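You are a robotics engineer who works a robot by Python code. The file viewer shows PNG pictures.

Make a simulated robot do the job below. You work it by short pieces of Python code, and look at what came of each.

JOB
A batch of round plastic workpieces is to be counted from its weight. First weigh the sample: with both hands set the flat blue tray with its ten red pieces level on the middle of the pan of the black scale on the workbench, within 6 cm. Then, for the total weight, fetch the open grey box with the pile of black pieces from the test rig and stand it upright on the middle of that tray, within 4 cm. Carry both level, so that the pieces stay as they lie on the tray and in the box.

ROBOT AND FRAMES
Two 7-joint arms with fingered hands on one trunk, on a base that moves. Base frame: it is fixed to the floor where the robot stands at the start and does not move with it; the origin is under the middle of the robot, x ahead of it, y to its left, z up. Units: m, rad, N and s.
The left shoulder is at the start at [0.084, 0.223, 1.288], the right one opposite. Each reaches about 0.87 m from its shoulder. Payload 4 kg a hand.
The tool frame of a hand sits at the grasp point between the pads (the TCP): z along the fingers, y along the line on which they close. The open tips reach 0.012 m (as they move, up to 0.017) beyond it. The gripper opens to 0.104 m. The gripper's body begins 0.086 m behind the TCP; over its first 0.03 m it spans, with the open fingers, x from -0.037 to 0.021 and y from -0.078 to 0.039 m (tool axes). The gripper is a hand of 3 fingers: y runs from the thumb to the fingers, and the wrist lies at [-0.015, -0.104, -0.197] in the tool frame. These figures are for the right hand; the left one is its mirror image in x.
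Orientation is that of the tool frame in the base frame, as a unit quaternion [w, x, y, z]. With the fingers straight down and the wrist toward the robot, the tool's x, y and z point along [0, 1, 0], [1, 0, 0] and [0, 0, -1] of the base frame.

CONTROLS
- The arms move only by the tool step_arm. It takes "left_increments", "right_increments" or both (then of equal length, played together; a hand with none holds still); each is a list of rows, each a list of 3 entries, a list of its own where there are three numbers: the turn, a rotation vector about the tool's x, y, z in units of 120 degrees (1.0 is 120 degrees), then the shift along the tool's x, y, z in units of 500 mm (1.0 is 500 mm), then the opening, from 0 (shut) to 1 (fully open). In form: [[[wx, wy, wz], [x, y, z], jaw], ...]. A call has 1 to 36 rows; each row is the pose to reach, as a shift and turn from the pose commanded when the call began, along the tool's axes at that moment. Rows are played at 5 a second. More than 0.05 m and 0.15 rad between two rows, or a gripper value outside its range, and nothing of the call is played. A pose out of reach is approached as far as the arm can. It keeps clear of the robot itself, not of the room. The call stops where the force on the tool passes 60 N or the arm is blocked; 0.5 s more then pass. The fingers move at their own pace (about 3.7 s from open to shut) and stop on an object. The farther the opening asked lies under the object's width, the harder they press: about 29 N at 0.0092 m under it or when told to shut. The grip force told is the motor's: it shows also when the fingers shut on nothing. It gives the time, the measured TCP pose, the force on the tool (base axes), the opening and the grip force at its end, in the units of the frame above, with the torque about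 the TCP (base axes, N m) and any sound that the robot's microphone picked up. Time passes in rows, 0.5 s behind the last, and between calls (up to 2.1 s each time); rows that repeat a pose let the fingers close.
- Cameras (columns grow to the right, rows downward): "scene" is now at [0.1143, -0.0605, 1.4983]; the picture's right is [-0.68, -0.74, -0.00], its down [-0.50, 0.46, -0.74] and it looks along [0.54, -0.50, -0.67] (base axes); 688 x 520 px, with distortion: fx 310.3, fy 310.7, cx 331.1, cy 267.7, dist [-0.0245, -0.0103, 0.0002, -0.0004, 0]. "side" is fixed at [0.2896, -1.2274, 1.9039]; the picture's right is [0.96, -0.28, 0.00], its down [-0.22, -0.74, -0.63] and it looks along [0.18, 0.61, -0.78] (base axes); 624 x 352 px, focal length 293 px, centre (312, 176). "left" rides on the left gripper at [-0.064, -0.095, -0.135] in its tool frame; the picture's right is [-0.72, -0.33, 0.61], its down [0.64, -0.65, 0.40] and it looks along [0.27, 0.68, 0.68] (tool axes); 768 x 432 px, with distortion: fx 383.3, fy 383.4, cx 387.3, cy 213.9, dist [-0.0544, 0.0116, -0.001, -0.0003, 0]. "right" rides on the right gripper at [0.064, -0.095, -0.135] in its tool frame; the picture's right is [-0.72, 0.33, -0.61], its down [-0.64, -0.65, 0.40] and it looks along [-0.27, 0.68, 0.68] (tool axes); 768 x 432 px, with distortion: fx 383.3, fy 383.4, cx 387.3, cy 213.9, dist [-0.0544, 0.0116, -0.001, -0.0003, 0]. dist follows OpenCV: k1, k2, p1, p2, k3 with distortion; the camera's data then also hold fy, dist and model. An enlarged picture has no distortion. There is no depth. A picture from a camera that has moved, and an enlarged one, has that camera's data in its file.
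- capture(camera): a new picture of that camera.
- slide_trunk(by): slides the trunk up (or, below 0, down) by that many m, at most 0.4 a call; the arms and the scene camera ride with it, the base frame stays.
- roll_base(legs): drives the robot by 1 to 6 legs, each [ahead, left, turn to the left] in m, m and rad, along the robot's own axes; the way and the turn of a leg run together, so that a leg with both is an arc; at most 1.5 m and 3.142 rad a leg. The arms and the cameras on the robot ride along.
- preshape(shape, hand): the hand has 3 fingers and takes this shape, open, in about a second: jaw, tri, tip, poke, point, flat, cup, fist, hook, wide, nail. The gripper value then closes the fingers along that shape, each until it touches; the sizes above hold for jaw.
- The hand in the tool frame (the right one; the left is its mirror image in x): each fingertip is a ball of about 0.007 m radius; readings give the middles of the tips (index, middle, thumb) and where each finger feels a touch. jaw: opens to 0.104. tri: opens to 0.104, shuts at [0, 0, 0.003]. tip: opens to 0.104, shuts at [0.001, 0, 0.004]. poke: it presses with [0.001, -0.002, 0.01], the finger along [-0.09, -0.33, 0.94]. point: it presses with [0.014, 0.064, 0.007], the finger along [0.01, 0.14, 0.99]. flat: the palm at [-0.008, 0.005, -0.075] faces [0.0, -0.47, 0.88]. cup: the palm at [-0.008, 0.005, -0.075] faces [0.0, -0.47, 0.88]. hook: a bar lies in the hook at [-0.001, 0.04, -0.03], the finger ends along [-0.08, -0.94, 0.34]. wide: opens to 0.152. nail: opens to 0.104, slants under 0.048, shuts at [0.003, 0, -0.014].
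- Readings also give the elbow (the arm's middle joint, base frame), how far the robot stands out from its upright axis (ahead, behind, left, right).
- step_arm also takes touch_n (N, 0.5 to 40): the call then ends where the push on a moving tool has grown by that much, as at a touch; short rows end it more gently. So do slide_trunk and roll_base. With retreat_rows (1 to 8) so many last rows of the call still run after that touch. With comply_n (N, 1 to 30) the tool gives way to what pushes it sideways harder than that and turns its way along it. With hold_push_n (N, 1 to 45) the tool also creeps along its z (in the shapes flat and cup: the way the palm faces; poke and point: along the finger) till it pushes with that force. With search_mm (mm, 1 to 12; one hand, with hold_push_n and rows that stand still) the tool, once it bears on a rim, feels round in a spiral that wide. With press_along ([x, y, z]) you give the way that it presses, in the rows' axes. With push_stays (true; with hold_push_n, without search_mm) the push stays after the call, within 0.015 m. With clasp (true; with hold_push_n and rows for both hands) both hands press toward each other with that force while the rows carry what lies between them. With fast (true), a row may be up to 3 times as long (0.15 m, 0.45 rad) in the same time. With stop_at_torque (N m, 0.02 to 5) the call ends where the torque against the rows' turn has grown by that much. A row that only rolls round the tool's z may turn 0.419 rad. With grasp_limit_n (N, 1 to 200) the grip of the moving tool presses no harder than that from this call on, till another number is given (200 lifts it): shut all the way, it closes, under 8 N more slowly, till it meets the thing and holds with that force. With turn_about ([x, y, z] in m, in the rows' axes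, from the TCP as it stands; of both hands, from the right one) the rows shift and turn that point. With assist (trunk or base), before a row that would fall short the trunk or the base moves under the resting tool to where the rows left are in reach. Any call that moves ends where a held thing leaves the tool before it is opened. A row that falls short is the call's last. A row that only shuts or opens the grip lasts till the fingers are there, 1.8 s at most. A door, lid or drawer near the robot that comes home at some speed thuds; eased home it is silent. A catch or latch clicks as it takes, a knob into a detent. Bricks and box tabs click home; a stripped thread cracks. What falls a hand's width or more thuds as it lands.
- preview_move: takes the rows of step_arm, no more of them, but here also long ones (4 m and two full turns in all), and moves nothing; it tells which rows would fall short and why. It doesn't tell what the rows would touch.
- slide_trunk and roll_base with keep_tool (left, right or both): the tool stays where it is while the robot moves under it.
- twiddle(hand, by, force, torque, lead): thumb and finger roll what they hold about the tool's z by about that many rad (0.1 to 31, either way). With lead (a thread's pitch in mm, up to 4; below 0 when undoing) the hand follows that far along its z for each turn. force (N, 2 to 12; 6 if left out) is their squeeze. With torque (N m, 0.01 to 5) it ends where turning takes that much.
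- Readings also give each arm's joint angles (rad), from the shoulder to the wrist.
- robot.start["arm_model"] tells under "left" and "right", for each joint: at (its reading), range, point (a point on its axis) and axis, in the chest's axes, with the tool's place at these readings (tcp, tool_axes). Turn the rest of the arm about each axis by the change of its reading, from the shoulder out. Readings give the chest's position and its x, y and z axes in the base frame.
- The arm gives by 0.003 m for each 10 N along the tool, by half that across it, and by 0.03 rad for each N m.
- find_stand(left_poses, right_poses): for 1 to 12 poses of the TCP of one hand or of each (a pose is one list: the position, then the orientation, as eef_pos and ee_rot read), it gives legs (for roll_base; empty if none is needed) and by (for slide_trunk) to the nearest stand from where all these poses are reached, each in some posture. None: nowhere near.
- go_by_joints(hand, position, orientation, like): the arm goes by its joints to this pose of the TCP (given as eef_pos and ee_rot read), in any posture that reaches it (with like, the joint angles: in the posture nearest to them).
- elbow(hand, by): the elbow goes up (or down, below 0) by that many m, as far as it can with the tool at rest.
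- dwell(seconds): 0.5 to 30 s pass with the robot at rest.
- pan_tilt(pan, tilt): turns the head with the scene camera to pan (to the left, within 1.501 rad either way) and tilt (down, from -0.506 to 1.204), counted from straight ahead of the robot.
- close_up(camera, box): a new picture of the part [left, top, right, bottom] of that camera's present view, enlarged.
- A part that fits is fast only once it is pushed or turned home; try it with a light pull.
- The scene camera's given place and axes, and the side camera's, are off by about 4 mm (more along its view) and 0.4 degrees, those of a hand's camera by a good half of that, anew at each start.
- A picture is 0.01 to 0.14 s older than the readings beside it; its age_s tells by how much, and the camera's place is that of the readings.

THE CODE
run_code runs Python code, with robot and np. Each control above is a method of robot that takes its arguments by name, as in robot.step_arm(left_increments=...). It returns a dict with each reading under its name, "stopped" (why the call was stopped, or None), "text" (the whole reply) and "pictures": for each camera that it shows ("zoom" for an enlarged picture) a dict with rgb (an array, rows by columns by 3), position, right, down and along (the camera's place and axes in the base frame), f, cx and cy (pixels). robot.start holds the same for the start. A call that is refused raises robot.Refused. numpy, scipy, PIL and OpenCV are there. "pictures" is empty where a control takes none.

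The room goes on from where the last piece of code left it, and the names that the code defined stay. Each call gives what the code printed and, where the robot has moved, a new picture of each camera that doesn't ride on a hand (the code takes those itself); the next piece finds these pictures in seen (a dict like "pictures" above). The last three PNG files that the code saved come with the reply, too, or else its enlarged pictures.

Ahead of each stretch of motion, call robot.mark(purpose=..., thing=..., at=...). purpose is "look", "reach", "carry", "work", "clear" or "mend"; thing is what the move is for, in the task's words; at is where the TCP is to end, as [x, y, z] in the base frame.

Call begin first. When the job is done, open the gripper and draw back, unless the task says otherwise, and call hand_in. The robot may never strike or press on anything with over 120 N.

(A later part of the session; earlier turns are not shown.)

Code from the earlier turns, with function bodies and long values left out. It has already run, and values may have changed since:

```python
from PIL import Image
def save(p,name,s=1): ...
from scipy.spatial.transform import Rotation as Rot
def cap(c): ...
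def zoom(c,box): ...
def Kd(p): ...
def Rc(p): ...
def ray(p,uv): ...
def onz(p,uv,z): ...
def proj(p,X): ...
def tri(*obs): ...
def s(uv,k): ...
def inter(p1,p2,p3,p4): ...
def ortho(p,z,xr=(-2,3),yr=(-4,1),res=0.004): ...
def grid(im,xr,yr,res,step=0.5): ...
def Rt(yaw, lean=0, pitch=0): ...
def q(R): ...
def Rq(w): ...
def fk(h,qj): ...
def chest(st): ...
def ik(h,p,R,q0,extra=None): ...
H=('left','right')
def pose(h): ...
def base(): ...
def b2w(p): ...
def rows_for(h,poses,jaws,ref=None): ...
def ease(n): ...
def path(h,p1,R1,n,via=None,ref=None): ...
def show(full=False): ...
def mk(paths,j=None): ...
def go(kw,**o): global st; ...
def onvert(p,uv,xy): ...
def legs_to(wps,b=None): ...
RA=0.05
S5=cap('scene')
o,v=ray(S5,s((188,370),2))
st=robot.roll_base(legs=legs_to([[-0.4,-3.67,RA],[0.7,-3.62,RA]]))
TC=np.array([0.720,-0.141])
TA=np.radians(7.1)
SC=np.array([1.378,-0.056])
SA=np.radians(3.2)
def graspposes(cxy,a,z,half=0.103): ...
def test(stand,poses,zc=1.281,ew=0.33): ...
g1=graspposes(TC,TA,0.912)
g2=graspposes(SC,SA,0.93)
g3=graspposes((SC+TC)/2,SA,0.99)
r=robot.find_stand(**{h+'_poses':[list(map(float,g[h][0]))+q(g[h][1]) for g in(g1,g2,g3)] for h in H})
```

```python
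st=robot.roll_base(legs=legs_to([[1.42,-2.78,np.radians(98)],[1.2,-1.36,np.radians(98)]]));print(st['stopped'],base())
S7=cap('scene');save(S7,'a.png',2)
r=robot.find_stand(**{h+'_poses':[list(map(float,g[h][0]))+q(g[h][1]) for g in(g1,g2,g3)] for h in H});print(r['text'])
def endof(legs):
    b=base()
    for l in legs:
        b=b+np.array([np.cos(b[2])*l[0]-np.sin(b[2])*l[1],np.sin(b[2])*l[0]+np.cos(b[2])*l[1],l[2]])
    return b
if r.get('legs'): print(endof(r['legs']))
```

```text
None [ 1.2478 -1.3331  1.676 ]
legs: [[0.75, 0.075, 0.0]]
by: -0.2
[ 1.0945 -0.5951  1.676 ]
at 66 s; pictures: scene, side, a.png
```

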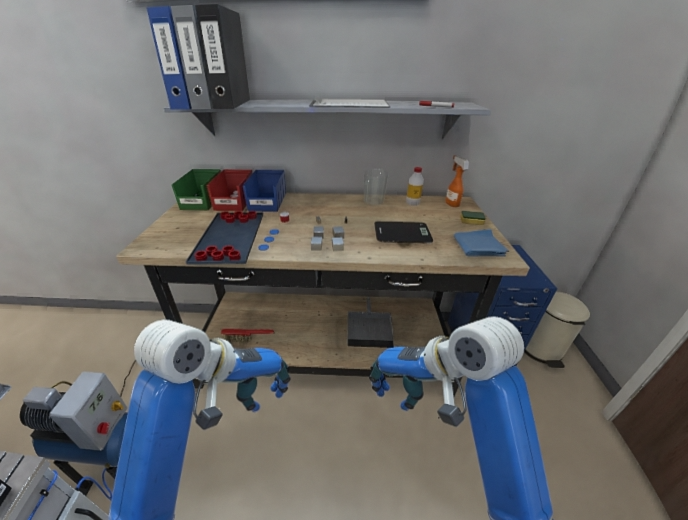

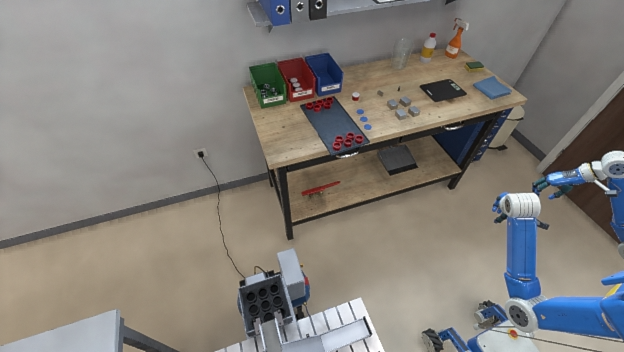

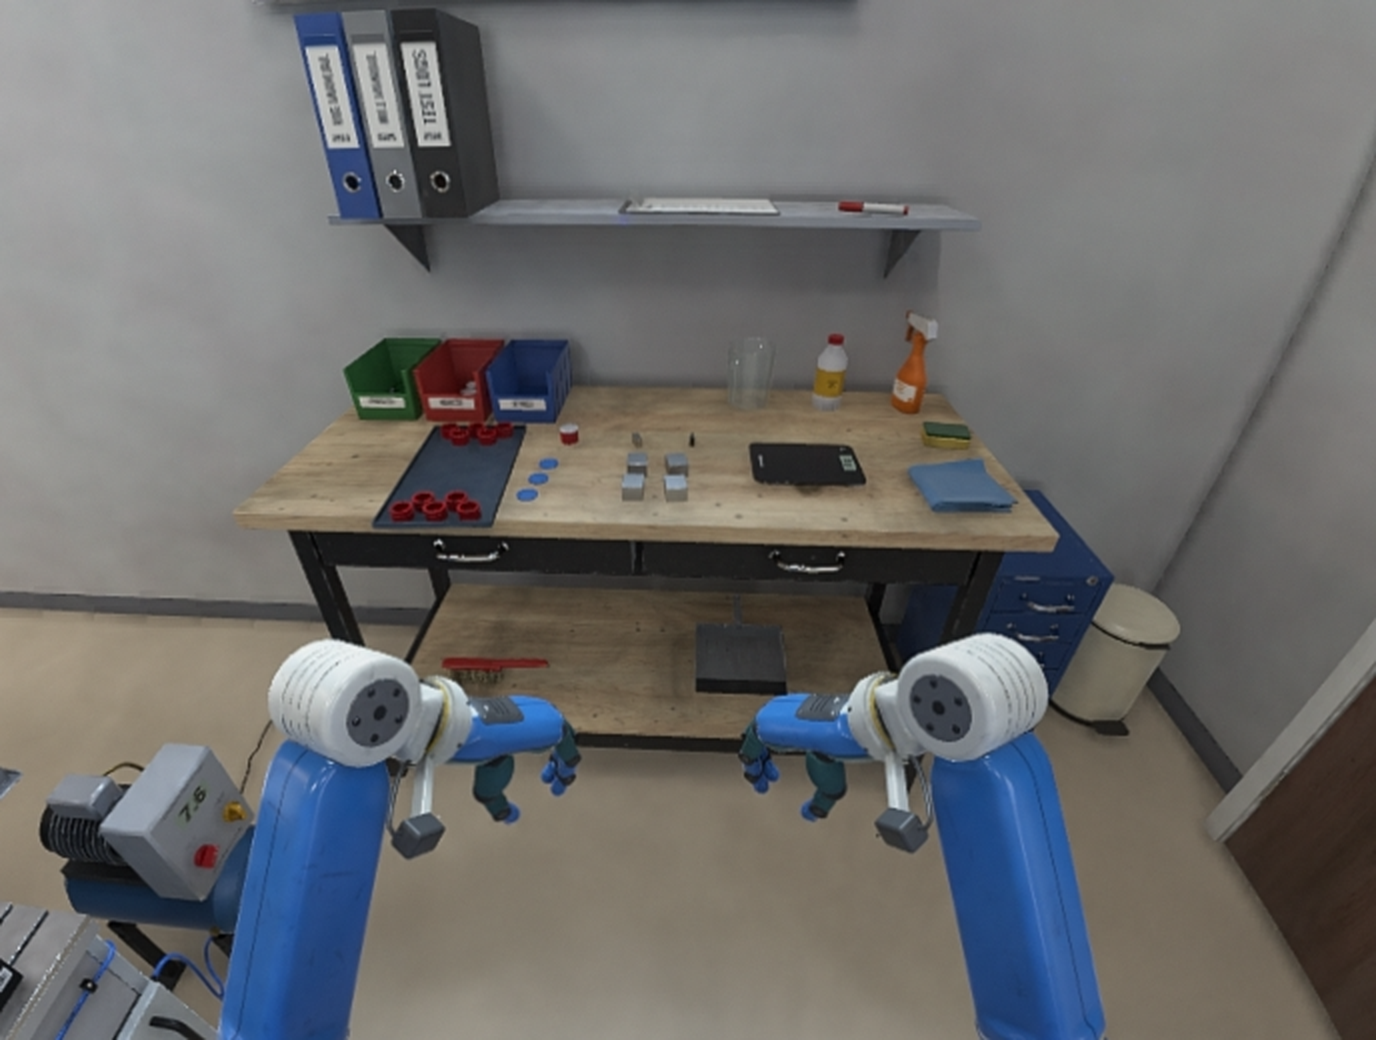

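```python
st=robot.roll_base(legs=legs_to([[1.08,-0.605,np.radians(95)]]));print(st['stopped'],base())
st=robot.pan_tilt(pan=0.55,tilt=0.9);show()
S8=cap('scene');save(S8,'a.png',2)
```

```text
None [ 1.0816 -0.6135  1.655 ]
stopped: None t 72.2 base [1.0816, -0.6136, 1.655] out [0.523, 0.337, 0.311, 0.315] chest [1.0804, -0.6073, 1.2815]
left [0.9239, -0.1546, 0.9987] [0.001, 0.371, 0.928, -0.002] F [0.6, -0.8, 0.0] T [0.02, 0.01, -0.01] gap 0.0314 grip 0.0
   q [0.232, 0.119, -0.051, 2.201, 0.565, -1.834, -0.403] elbow [0.8099, -0.454, 0.9807] tips [[-0.0059, 0.0221, 0.0043], [0.0107, 0.0231, 0.0035], [-0.0001, -0.024, 0.0031]]
right [1.154, -0.1356, 0.9999] [0.0, -0.451, 0.893, -0.004] F [-0.9, 0.2, -1.0] T [0.01, -0.04, 0.0] gap 0.0311 grip 0.1
   q [0.246, 0.129, -0.068, 2.194, 0.569, -1.834, -0.386] elbow [1.3238, -0.4117, 0.9791] tips [[0.0063, 0.023, 0.0043], [-0.0123, 0.0221, 0.0041], [-0.0001, -0.0242, 0.0029]]
at 72 s; pictures: scene, side, a.png
```

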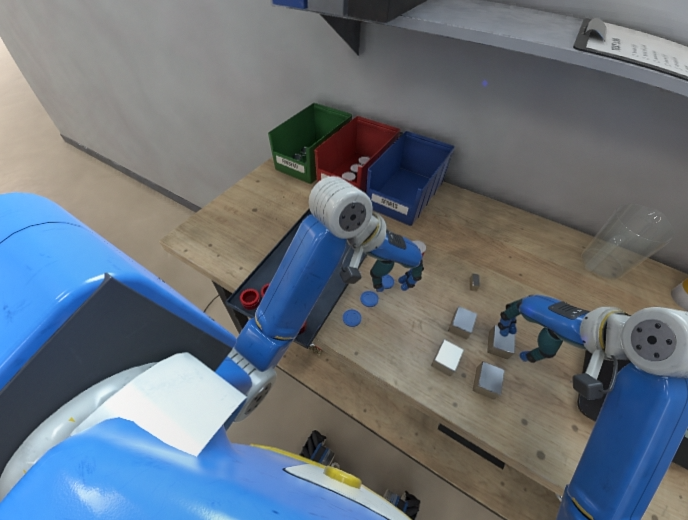

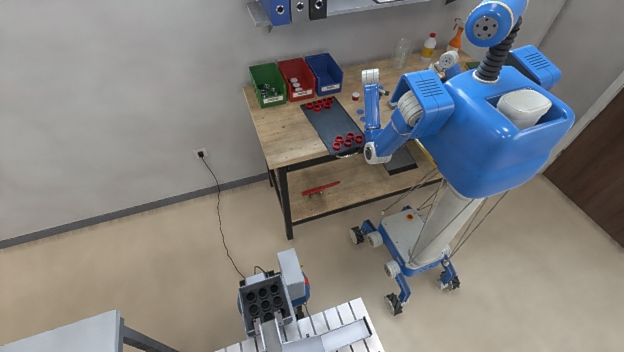

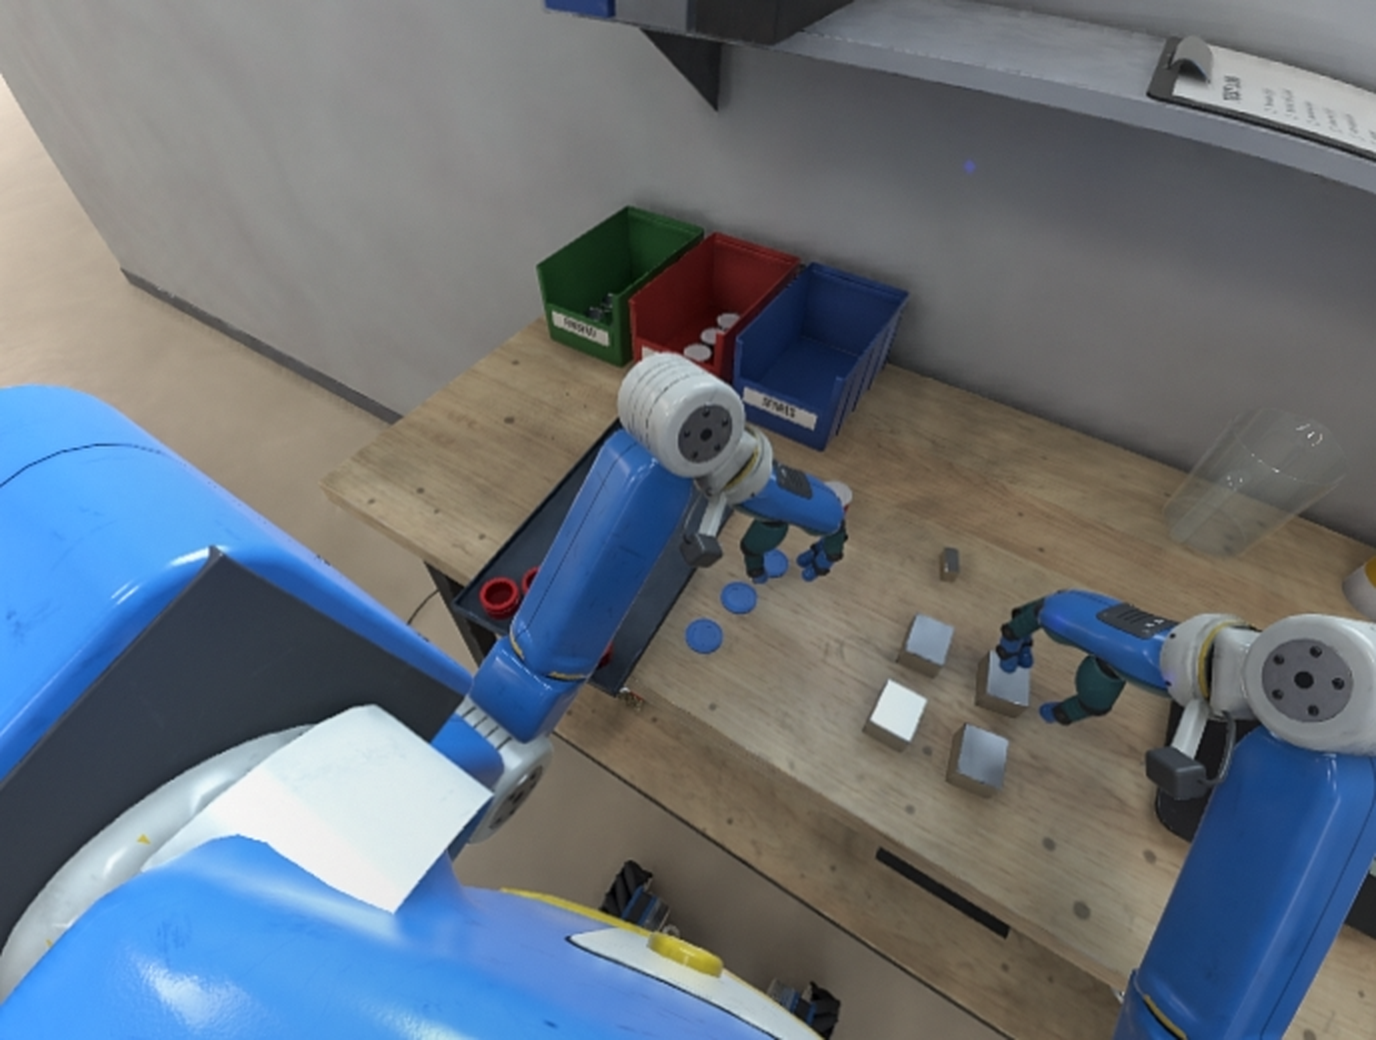

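```python
print(onz(S8,s((455,601),2),0.9115),onz(S8,s((615,692),2),0.9115))
PIT=0.07
def graspposes(cxy,a,z,half=0.103,pit=PIT):
    ex=np.array([np.cos(a),np.sin(a),0]);c3=np.array([cxy[0],cxy[1],z])
    return {'left':(c3-half*ex,Rt(a,0,-pit)),'right':(c3+half*ex,Rt(a+np.pi,0,-pit))}
print(Rt(0,0,-PIT).as_matrix())
seq=[graspposes(TC,TA,0.95),graspposes(TC,TA,0.912),graspposes(TC,TA,0.99),graspposes((TC+SC)/2,(TA+SA)/2,0.99),graspposes(SC,SA,0.99),graspposes(SC,SA,0.928)]
print(robot.preview_move(**mk({h:[g[h] for g in seq] for h in H},0.25))['text'])
```

```text
[ 0.6345 -0.3386  0.9115] [ 0.8415 -0.3171  0.9115]
[[ 0.      0.9976  0.0699]
 [ 1.      0.      0.    ]
 [ 0.      0.0699 -0.9976]]
every row is in reach
left fingertips at the last pose, as now bent (base frame): [[1.299, -0.067, 0.927], [1.299, -0.05, 0.927], [1.253, -0.064, 0.925]]
right fingertips at the last pose, as now bent (base frame): [[1.458, -0.056, 0.926], [1.458, -0.039, 0.926], [1.505, -0.048, 0.923]]
at 72 s; pictures: scene, side
```

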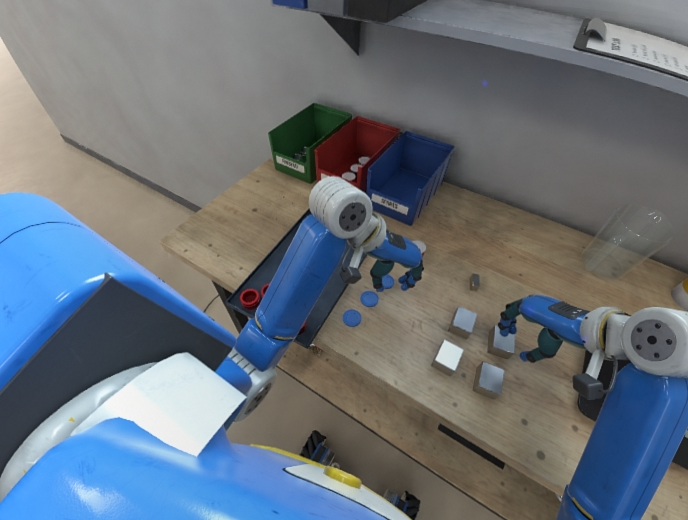

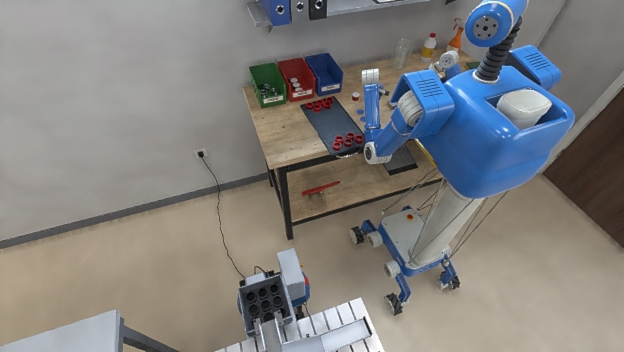

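```python
TC=np.array([0.718,-0.137])
g=graspposes(TC,TA,0.945)
robot.mark(purpose="reach",thing="flat blue tray",at=[float(v) for v in graspposes(TC,TA,0.912)['right'][0]])
kw=mk({h:path(h,*g[h],15,via=[g[h][0]+[0.02,0,0.07]]) for h in H},0.25)
print(robot.preview_move(**kw)['text'])
go(kw)
L1=cap('left');R1=cap('right');save(L1,'a.png',2);save(R1,'b.png',2)
zr=zoom('scene',[200,190,420,356]);save(zr,'c.png',2)
```

```text
every row is in reach
left fingertips at the last pose, as now bent (base frame): [[0.64, -0.153, 0.942], [0.639, -0.136, 0.942], [0.594, -0.153, 0.94]]
right fingertips at the last pose, as now bent (base frame): [[0.798, -0.133, 0.943], [0.797, -0.116, 0.942], [0.844, -0.121, 0.94]]
stopped: None t 76.4 base [1.0816, -0.6136, 1.655] out [0.579, 0.338, 0.597, 0.296] chest [1.077, -0.6062, 1.2816]
left [0.6164, -0.1499, 0.9434] [0.026, 0.662, 0.749, 0.028] F [0.2, -0.3, 0.4] T [0.03, 0.03, -0.02] gap 0.0257 grip 0.1
   q [0.347, 0.878, 0.047, 1.253, 1.55, -1.777, -1.569] elbow [0.5996, -0.4558, 1.1029] tips [[-0.0057, 0.0196, 0.0038], [0.0108, 0.0198, 0.004], [-0.0001, -0.0212, 0.0029]]
right [0.82, -0.1244, 0.9441] [0.024, 0.749, -0.662, -0.022] F [0.4, -0.4, 0.2] T [0.0, 0.0, -0.03] gap 0.0245 grip 0.0
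   q [0.99, 0.056, -0.904, 1.189, 1.204, -1.086, -0.607] elbow [1.221, -0.2438, 1.1197] tips [[0.0067, 0.0199, 0.0038], [-0.0113, 0.0197, 0.0036], [0.0002, -0.021, 0.0023]]
left joints allow a turn about the tool's z of [1.745, -2.967]
right joints allow a turn about the tool's z of [1.571, -0.698]
at 76 s; pictures: scene, side, a.png, b.png, c.png
```

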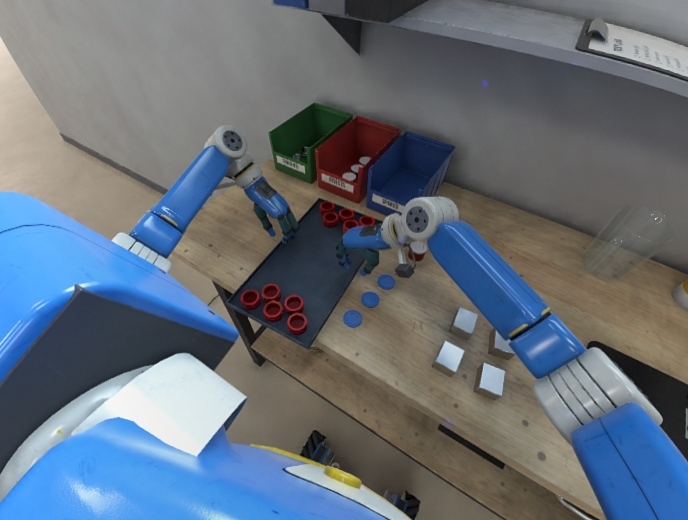

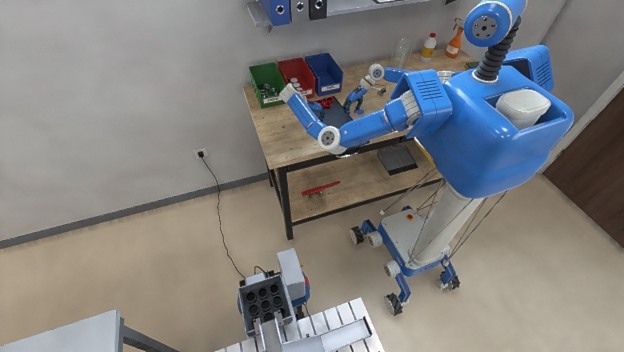

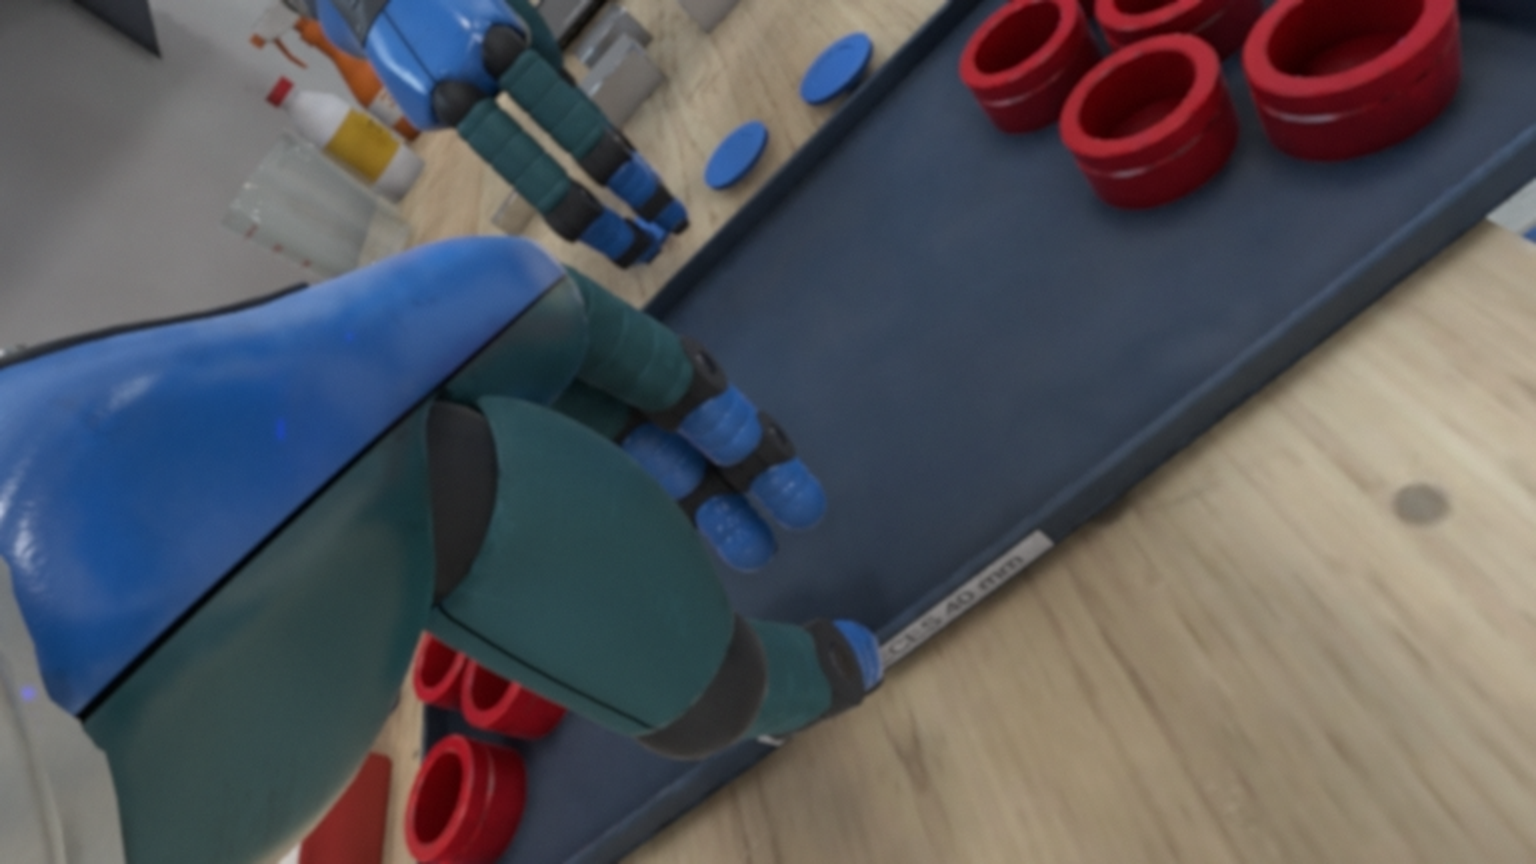

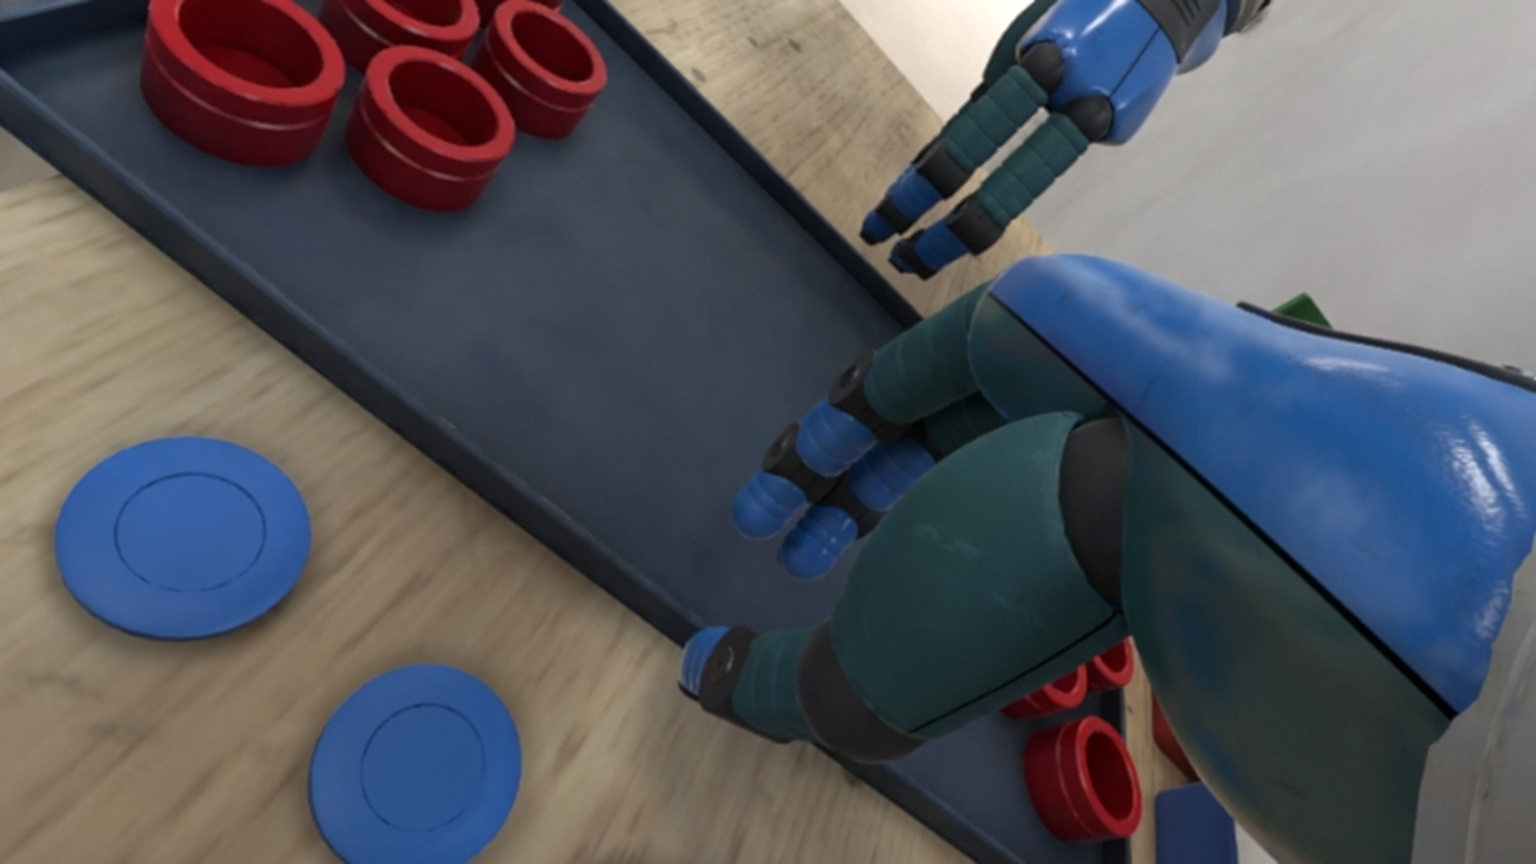

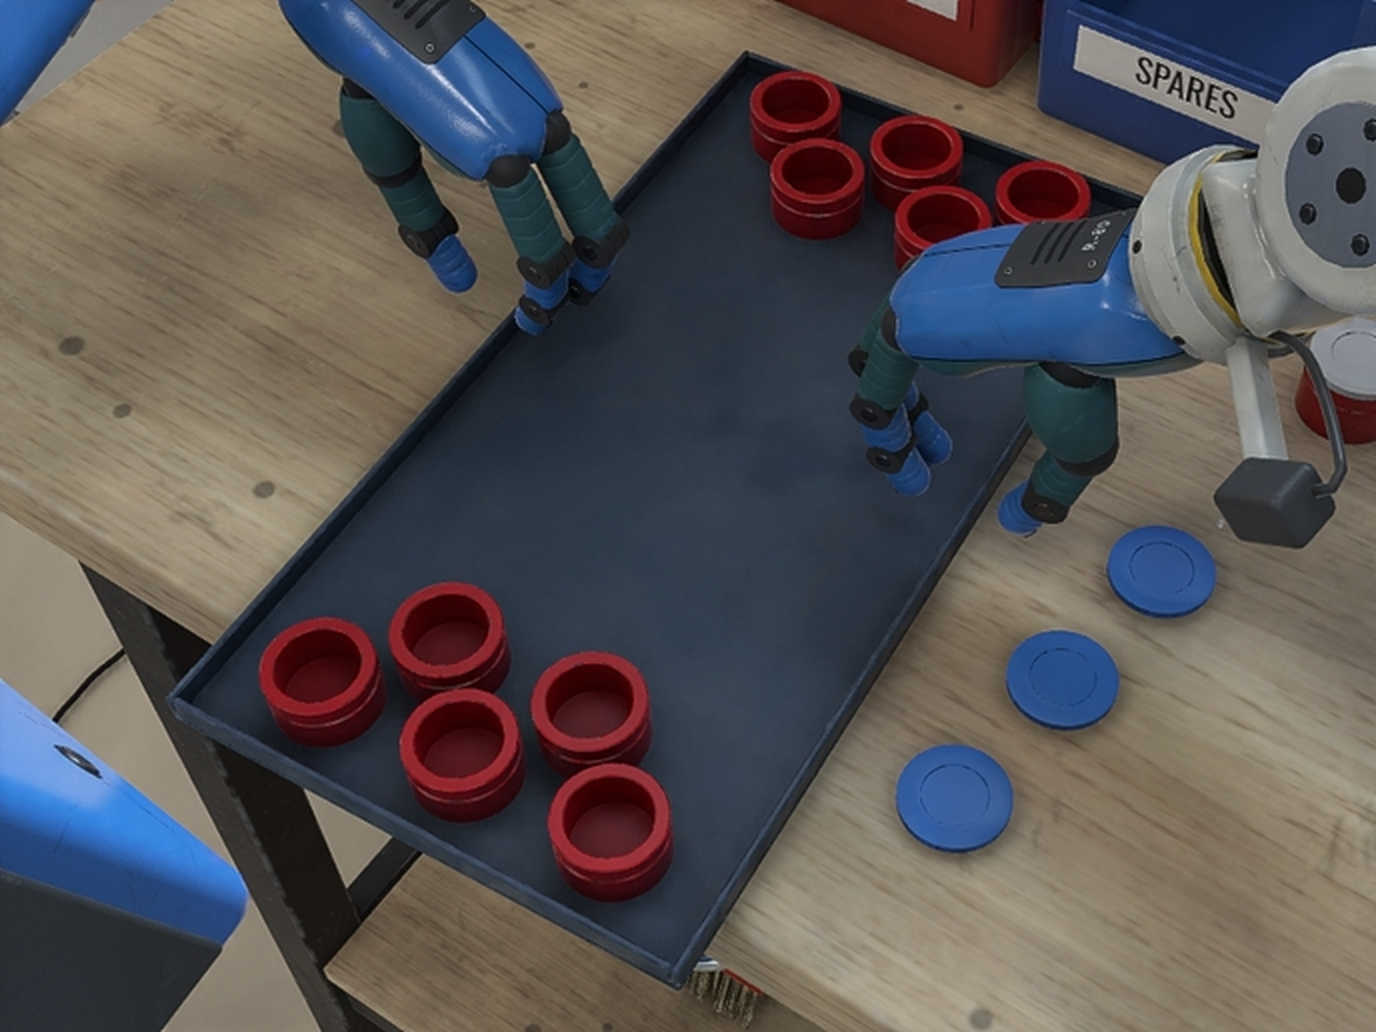

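```python
def tips(h): p,R=pose(h);return p+R.apply(np.array(st[h+'_fingertips']))
TL,TR=tips('left'),tips('right')
print('L cam',proj(L1,TL)*2,proj(L1,TR)*2);print('R cam',proj(R1,TR)*2,proj(R1,TL)*2);print('scene',proj(zr,TL)*2,proj(zr,TR)*2)
print('piece A',tri((L1,s((1141,91),2)),(R1,s((547,45),2))),onz(zr,s((448,632),2),0.9235))
print('piece B',tri((L1,s((1020,39),2)),(R1,s((438,102),2))),onz(zr,s((590,703),2),0.9235))
print('knot',tri((L1,s((1420,503),2)),(R1,s((698,74),2))),onz(zr,s((263,489),2),0.899))
ex=np.array([np.cos(TA),np.sin(TA)]);ey=np.array([-ex[1],ex[0]])
def loc(p): d=np.array(p[:2])-TC;return np.array([d@ex,d@ey])
for z in (0.9115,0.913):
    print(z,'left rim',[loc(onz(L1,s(u,2),z)) for u in [(1520,146),(1200,380),(1032,522),(720,757),(580,858)]],'label',loc(onz(L1,s((1038,531),2),z-.001)),loc(onz(L1,s((757,738),2),z-.001)))
    print(z,'right rim',[loc(onz(R1,s(u,2),z)) for u in [(15,87),(440,422),(660,598),(985,855)]])
    print('scene corners',[loc(onz(zr,s(u,2),z)) for u in [(168,697),(679,980),(747,52)]])
print(loc(st['left_eef_pos']),loc(st['right_eef_pos']))
zs1=zoom('left',[340,220,620,400]);save(zs1,'a.png',1.5)
zs2=zoom('right',[180,180,520,400]);save(zs2,'b.png',1.5)
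```

```text
L cam [[799.5752 508.5272]
 [752.1223 548.464 ]
 [845.4213 662.754 ]] [[675.4782 222.1176]
 [644.9851 252.8307]
 [650.5754 195.8576]]
R cam [[748.4367 504.5511]
 [800.7744 548.6825]
 [707.472  660.4459]] [[875.8176 220.4863]
 [902.8734 249.716 ]
 [897.841  193.8305]]
scene [[527.6921 322.1384]
 [552.2591 295.7216]
 [451.2867 279.9525]] [[ 905.5081  487.0801]
 [ 928.9175  453.1199]
 [1015.6123  520.7536]]
piece A (array([ 0.7015, -0.2756,  0.925 ]), [0.0029107144635757984, 0.0029107144635759008]) [ 0.7006 -0.27    0.9235]
piece B (array([ 0.7611, -0.2675,  0.9251]), [0.00241489541978864, 0.0024148954197888398]) [ 0.7598 -0.2626  0.9235]
knot (array([ 0.5848, -0.2578,  0.8993]), [0.0022869542869356145, 0.002286954286935543]) [ 0.5827 -0.2537  0.899 ]
0.9115 left rim [array([-0.1071, -0.1682]), array([-0.1037, -0.0944]), array([-0.1062, -0.046 ]), array([-0.1064,  0.0587]), array([-0.106 ,  0.1181])] label [-0.1085 -0.0457] [-0.1078  0.0461]
0.9115 right rim [array([ 0.0984, -0.1807]), array([ 0.098 , -0.0742]), array([ 0.0994, -0.0055]), array([0.1031, 0.1257])]
scene corners [array([-0.1094, -0.1942]), array([ 0.102, -0.196]), array([-0.1099,  0.2054])]
0.913 left rim [array([-0.1081, -0.1672]), array([-0.1047, -0.0941]), array([-0.1072, -0.0461]), array([-0.1073,  0.0576]), array([-0.1069,  0.1164])] label [-0.1094 -0.0459] [-0.1087  0.045 ]
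0.913 right rim [array([ 0.0994, -0.1796]), array([ 0.099 , -0.0741]), array([ 0.1004, -0.006 ]), array([0.104 , 0.1239])]
scene corners [array([-0.1084, -0.1947]), array([ 0.1024, -0.1965]), array([-0.1089,  0.2039])]
[-0.1024 -0.0002] [ 0.1028 -0.0001]
at 76 s; pictures: a.png, b.png
```

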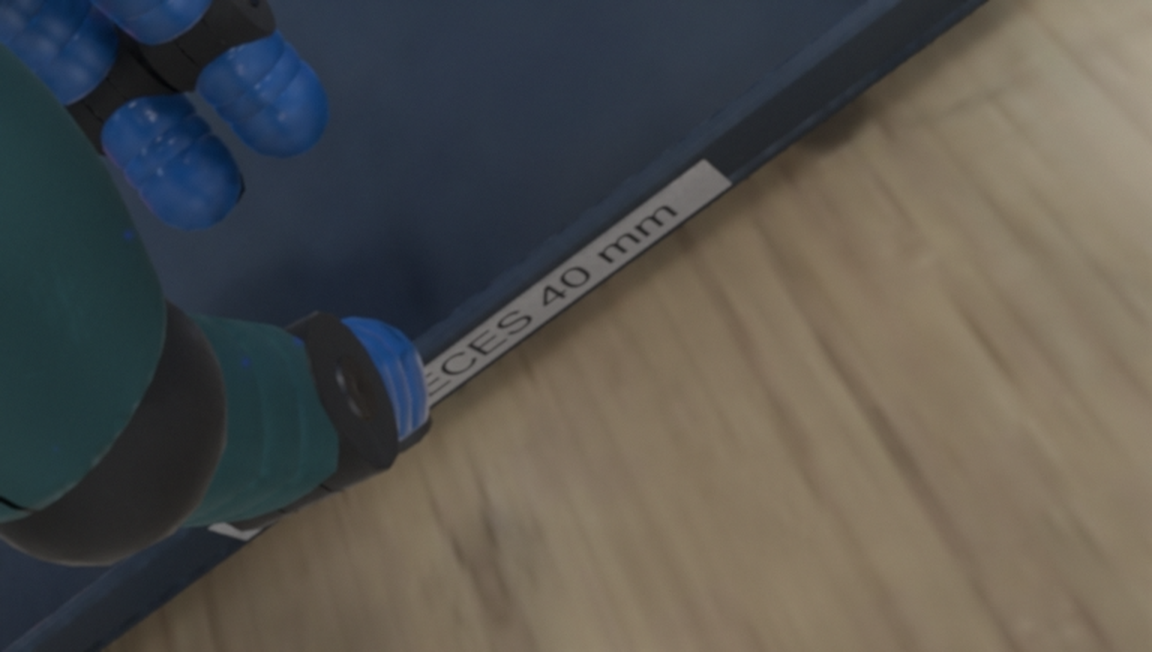

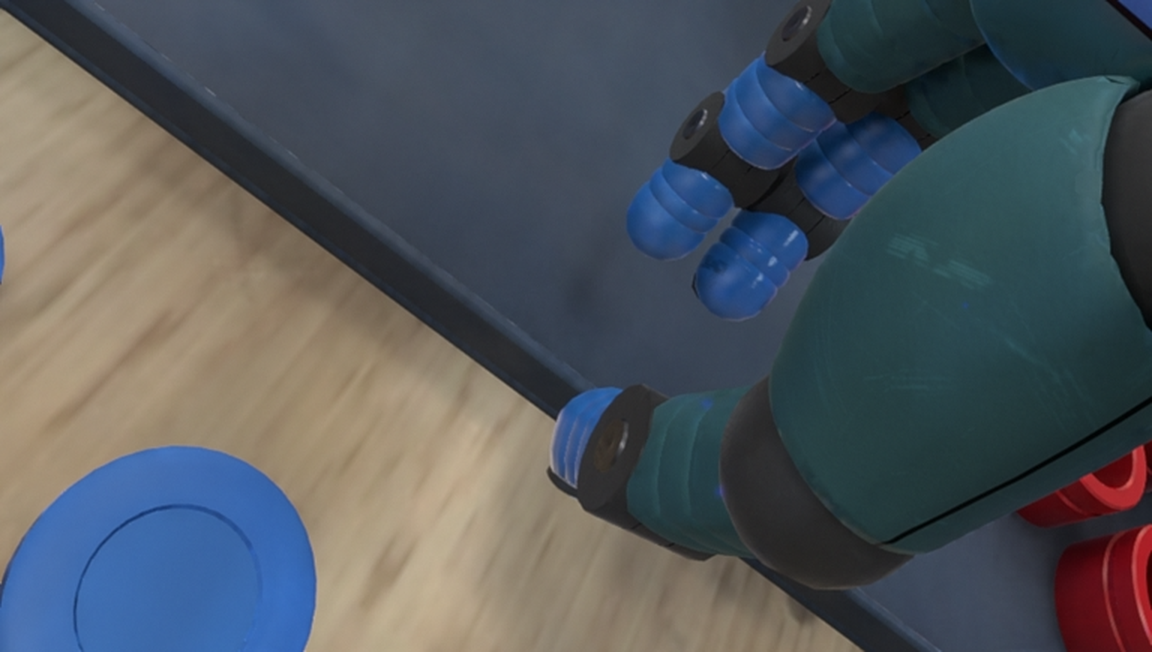

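```python
TC=TC+ex*(-0.0033)
g=graspposes(TC,TA,0.909,half=0.1037)
ps={}
for h in H:
    p,R=g[h];p0,_=pose(h)
    ps[h]=[(np.array([*(p0[:2]+(p[:2]-p0[:2])*min(1,(i+1)/4)),z]),R) for i,z in enumerate([0.939,0.934,0.929,0.924,0.920,0.917,0.9155,0.9145,0.9135,0.9125,0.9115,0.9105,0.9095,0.9085])]
go(mk(ps,0.18),touch_n=2.5)
print(st['text'][:600])
```

```text
stopped: stopped in row 13 (right hand): the force on the tool changed by as much as was asked; the commanded pose now lies on the row's line, as far along as the tool got t 79.5 base [1.0816, -0.6136, 1.655] out [0.582, 0.338, 0.601, 0.295] chest [1.0771, -0.6062, 1.2815]
left [0.6123, -0.1504, 0.9147] [0.023, 0.662, 0.749, 0.026] F [-0.1, -0.2, 0.4] T [-0.03, -0.04, 0.01] gap 0.0191 grip 0.0
   q [0.34, 0.855, 0.024, 1.192, 1.517, -1.742, -1.637] elbow [0.6071, -0.4537, 1.099] tips [[-0.0059, 0.0166, 0.0043], [0.0115, 0.0156, 0.0029], [0.0, -0.0167, 0.0025]]
right [0.8182, -0.1237, 0.9147] [0.028, 0.749, -0.662, -0.021] F [0.8, -0.3, -0.2] T [-0.01, 0.02, 0.0] gap 0.0207 grip 0.0
   q [0.958, 0.024, -0.915, 1.11, 1.208, -1.038, -0.677] elbow [1.2157, -0.2537, 1.1072] tips [[0.006, 0.0167, 0.0026], [-0.0113, 0.0173, 0.0038], [-0.0002, -0.0171, 0.0031]]
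left joints allow a turn about the tool's z of [1.571, -5.585]
right joints allow a turn about the tool's z of [1.571, -0.524]
stopped in row 13 (right hand) the force on the tool changed by as much as was asked; the commanded pose now lies on the row's line, as far along as the tool got
time: 79.5
left_eef_pos: [0.6123, -0.1504, 0.9147]
left_ee_rot: [0.023, 0.662, 0.749, 0.026]
left_ft_force: [-0.1, -0.2, 0.4]
left_torque: [-0.03, -0.04, 0.01]
left_finger_gap: 0.0191
left_gripper_force: 0.0
left_shape: jaw
left_fingertips: [[-0.0059, 0.0166, 0.0043], [0.0115, 0.0156, 0.0029], [0.0, -0.0167, 0.0025]]
left_joint angles: [0.34, 0.855, 0.024, 1.192, 1.517, -1.742, -1.637]
left_elbow: [0.6071, -0.4537, 1.099]
right_eef_pos: [0.8182, -0.1237, 0.9147]
right_ee_rot: [0.028, 0.749, -0.662, -0.021]
right_ft_force: [0.8, -0.3, -0.2]
right_torque: [-0.01, 0.02, 0.0]
right_finger_gap: 0.0
at 80 s; pictures: scene, side
```

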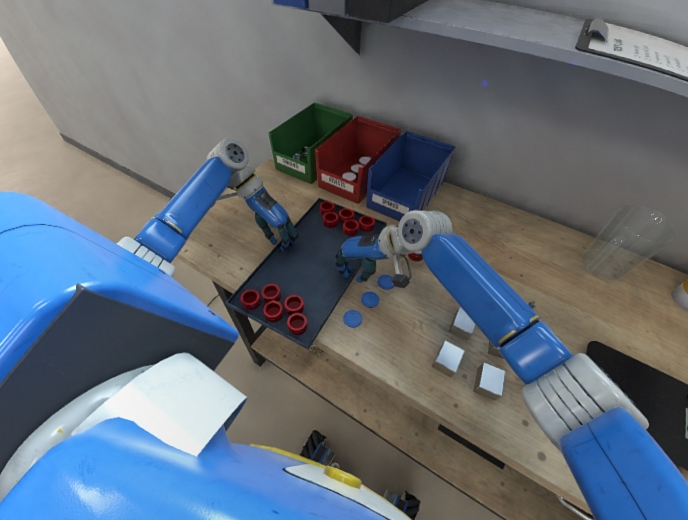

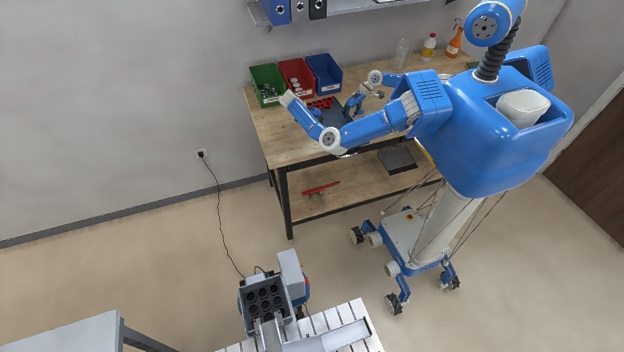

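```python
print(tips('left'),tips('right'))
zs1=zoom('left',[320,220,560,370]);save(zs1,'a.png',1.5)
zs2=zoom('right',[240,220,480,370]);save(zs2,'b.png',1.5)
zs3=zoom('right',[380,80,520,160]);zs4=zoom('left',[260,80,400,160])
Image.fromarray(np.vstack([zs3['rgb'],zs4['rgb']]).astype(np.uint8)).save('c.png')
```

```text
[[ 0.6298 -0.1542  0.9116]
 [ 0.6265 -0.1371  0.9129]
 [ 0.5959 -0.1524  0.911 ]] [[ 0.8022 -0.1317  0.9133]
 [ 0.7994 -0.1147  0.9121]
 [ 0.8349 -0.1215  0.9104]]
at 80 s; pictures: a.png, b.png, c.png
```

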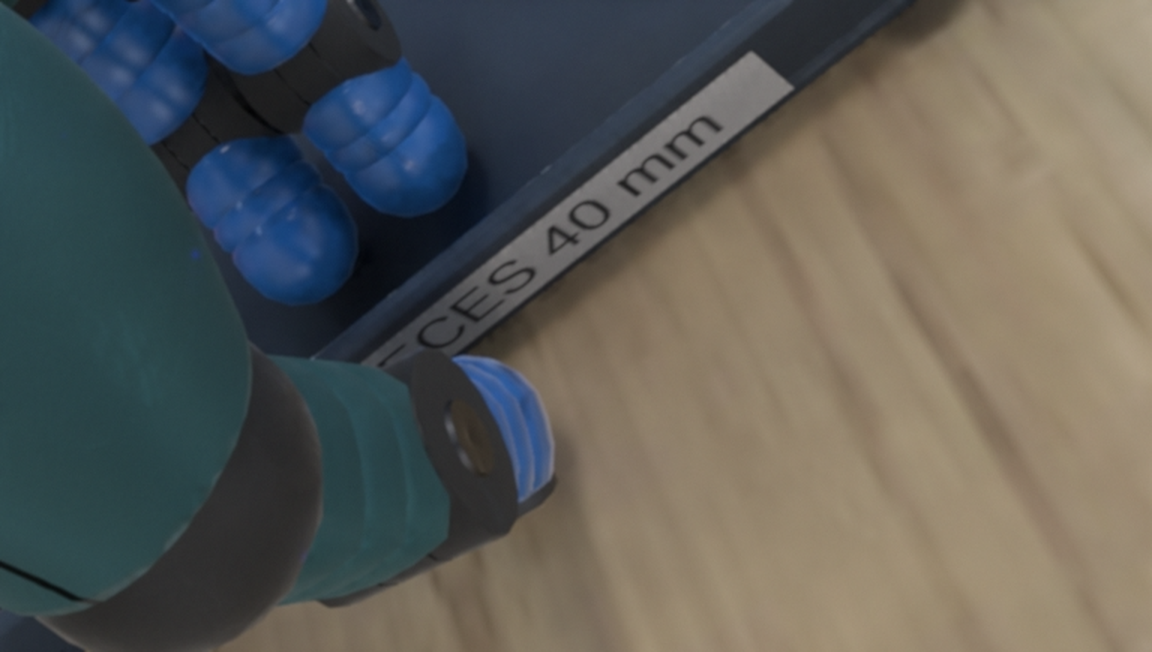

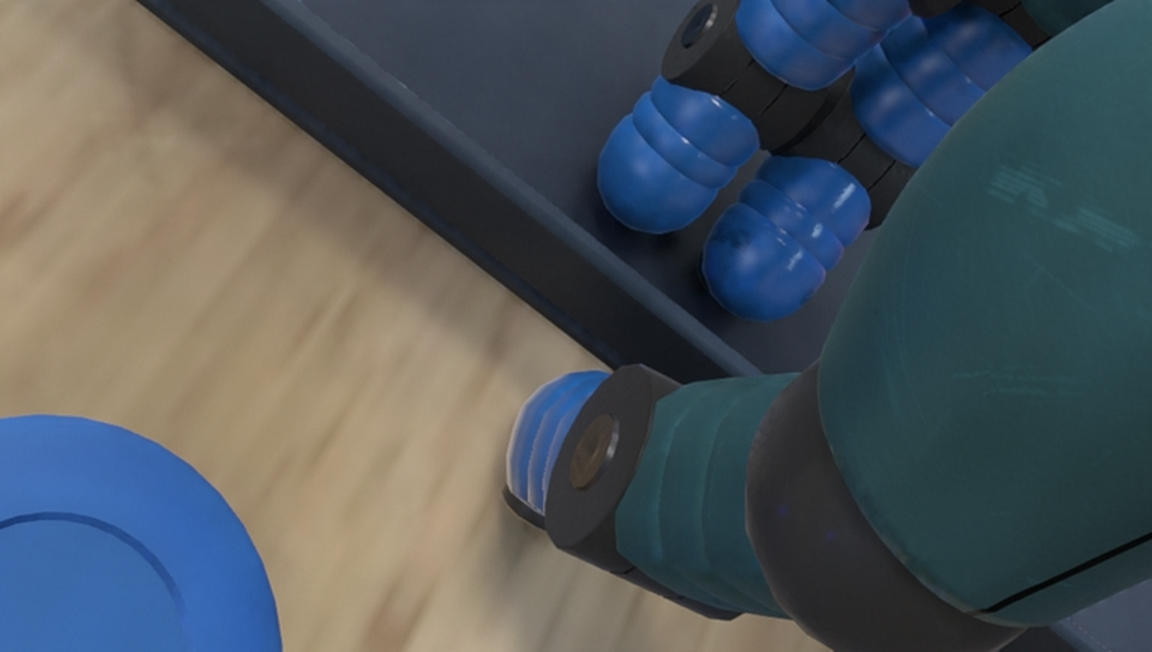

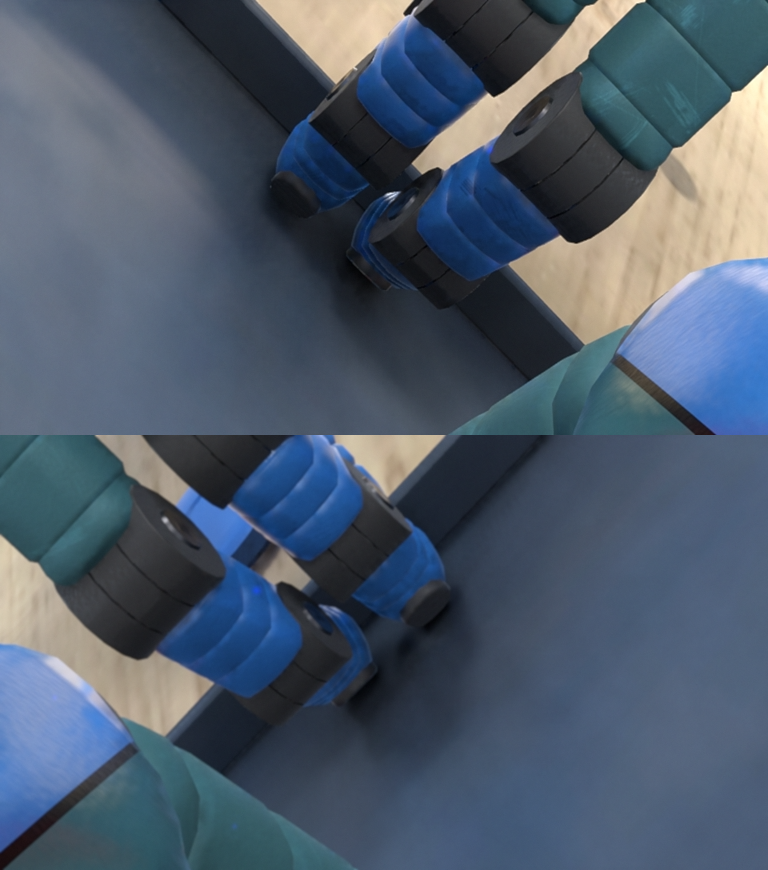

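```python
still=lambda j:[[0.,0.,0.],[0.,0.,0.],j]
rows=[still(0.18)]*4+[still(0.0)]*4
go({'left_increments':rows,'right_increments':rows},hold_push_n=3)
print(tips('left'),tips('right'))
def gripviews():
    global zs1,zs2,zs3,zs4
    zs1=zoom('left',[320,220,560,370]);zs2=zoom('right',[240,220,480,370])
    zs3=zoom('right',[380,80,520,160]);zs4=zoom('left',[260,80,400,160])
    Image.fromarray(np.vstack([np.hstack([zs1['rgb'],zs2['rgb']]),np.hstack([zs3['rgb'],zs4['rgb']])]).astype(np.uint8)).save('c.png')
gripviews()
```

```text
stopped: None t 82.5 base [1.0816, -0.6136, 1.655] out [0.581, 0.338, 0.601, 0.295] chest [1.0783, -0.6076, 1.2815]
left [0.6127, -0.1506, 0.9148] [0.023, 0.662, 0.749, 0.026] F [-0.4, 0.9, 3.6] T [-0.06, -0.05, 0.03] gap 0.0 grip 29.0
   q [0.342, 0.853, 0.024, 1.19, 1.517, -1.74, -1.637] elbow [0.6055, -0.4525, 1.0995] tips [[-0.0071, 0.0035, 0.0041], [0.0103, 0.0054, 0.0032], [-0.0003, -0.0064, 0.0023]]
right [0.8179, -0.1251, 0.9141] [0.029, 0.75, -0.661, -0.023] F [-1.3, -0.4, 3.6] T [-0.01, 0.04, 0.07] gap 0.0 grip 28.6
   q [0.956, 0.023, -0.915, 1.107, 1.21, -1.037, -0.681] elbow [1.2147, -0.2544, 1.1039] tips [[0.0064, 0.005, 0.0027], [-0.012, 0.0062, 0.0025], [0.0009, -0.0056, 0.0024]]
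left_mean force [0.11, 0.31, 3.21]
left_touch [[-0.0071, 0.0016, 0.0048], [0.0104, 0.0001, 0.0028], [-0.0004, -0.0035, 0.0038]]
right_mean force [-0.64, -0.04, 3.03]
right_touch [[0.0074, 0.0017, 0.0026], [-0.0112, 0.0022, 0.0044], [-0.0004, -0.0024, 0.0026]]
left joints allow a turn about the tool's z of [1.571, -5.585]
right joints allow a turn about the tool's z of [1.571, -0.524]
[[ 0.6173 -0.1572  0.911 ]
 [ 0.617  -0.1397  0.912 ]
 [ 0.6066 -0.1517  0.9121]] [[ 0.8136 -0.1321  0.9118]
 [ 0.8101 -0.114   0.912 ]
 [ 0.8234 -0.1253  0.9113]]
at 82 s; pictures: scene, side, c.png
```

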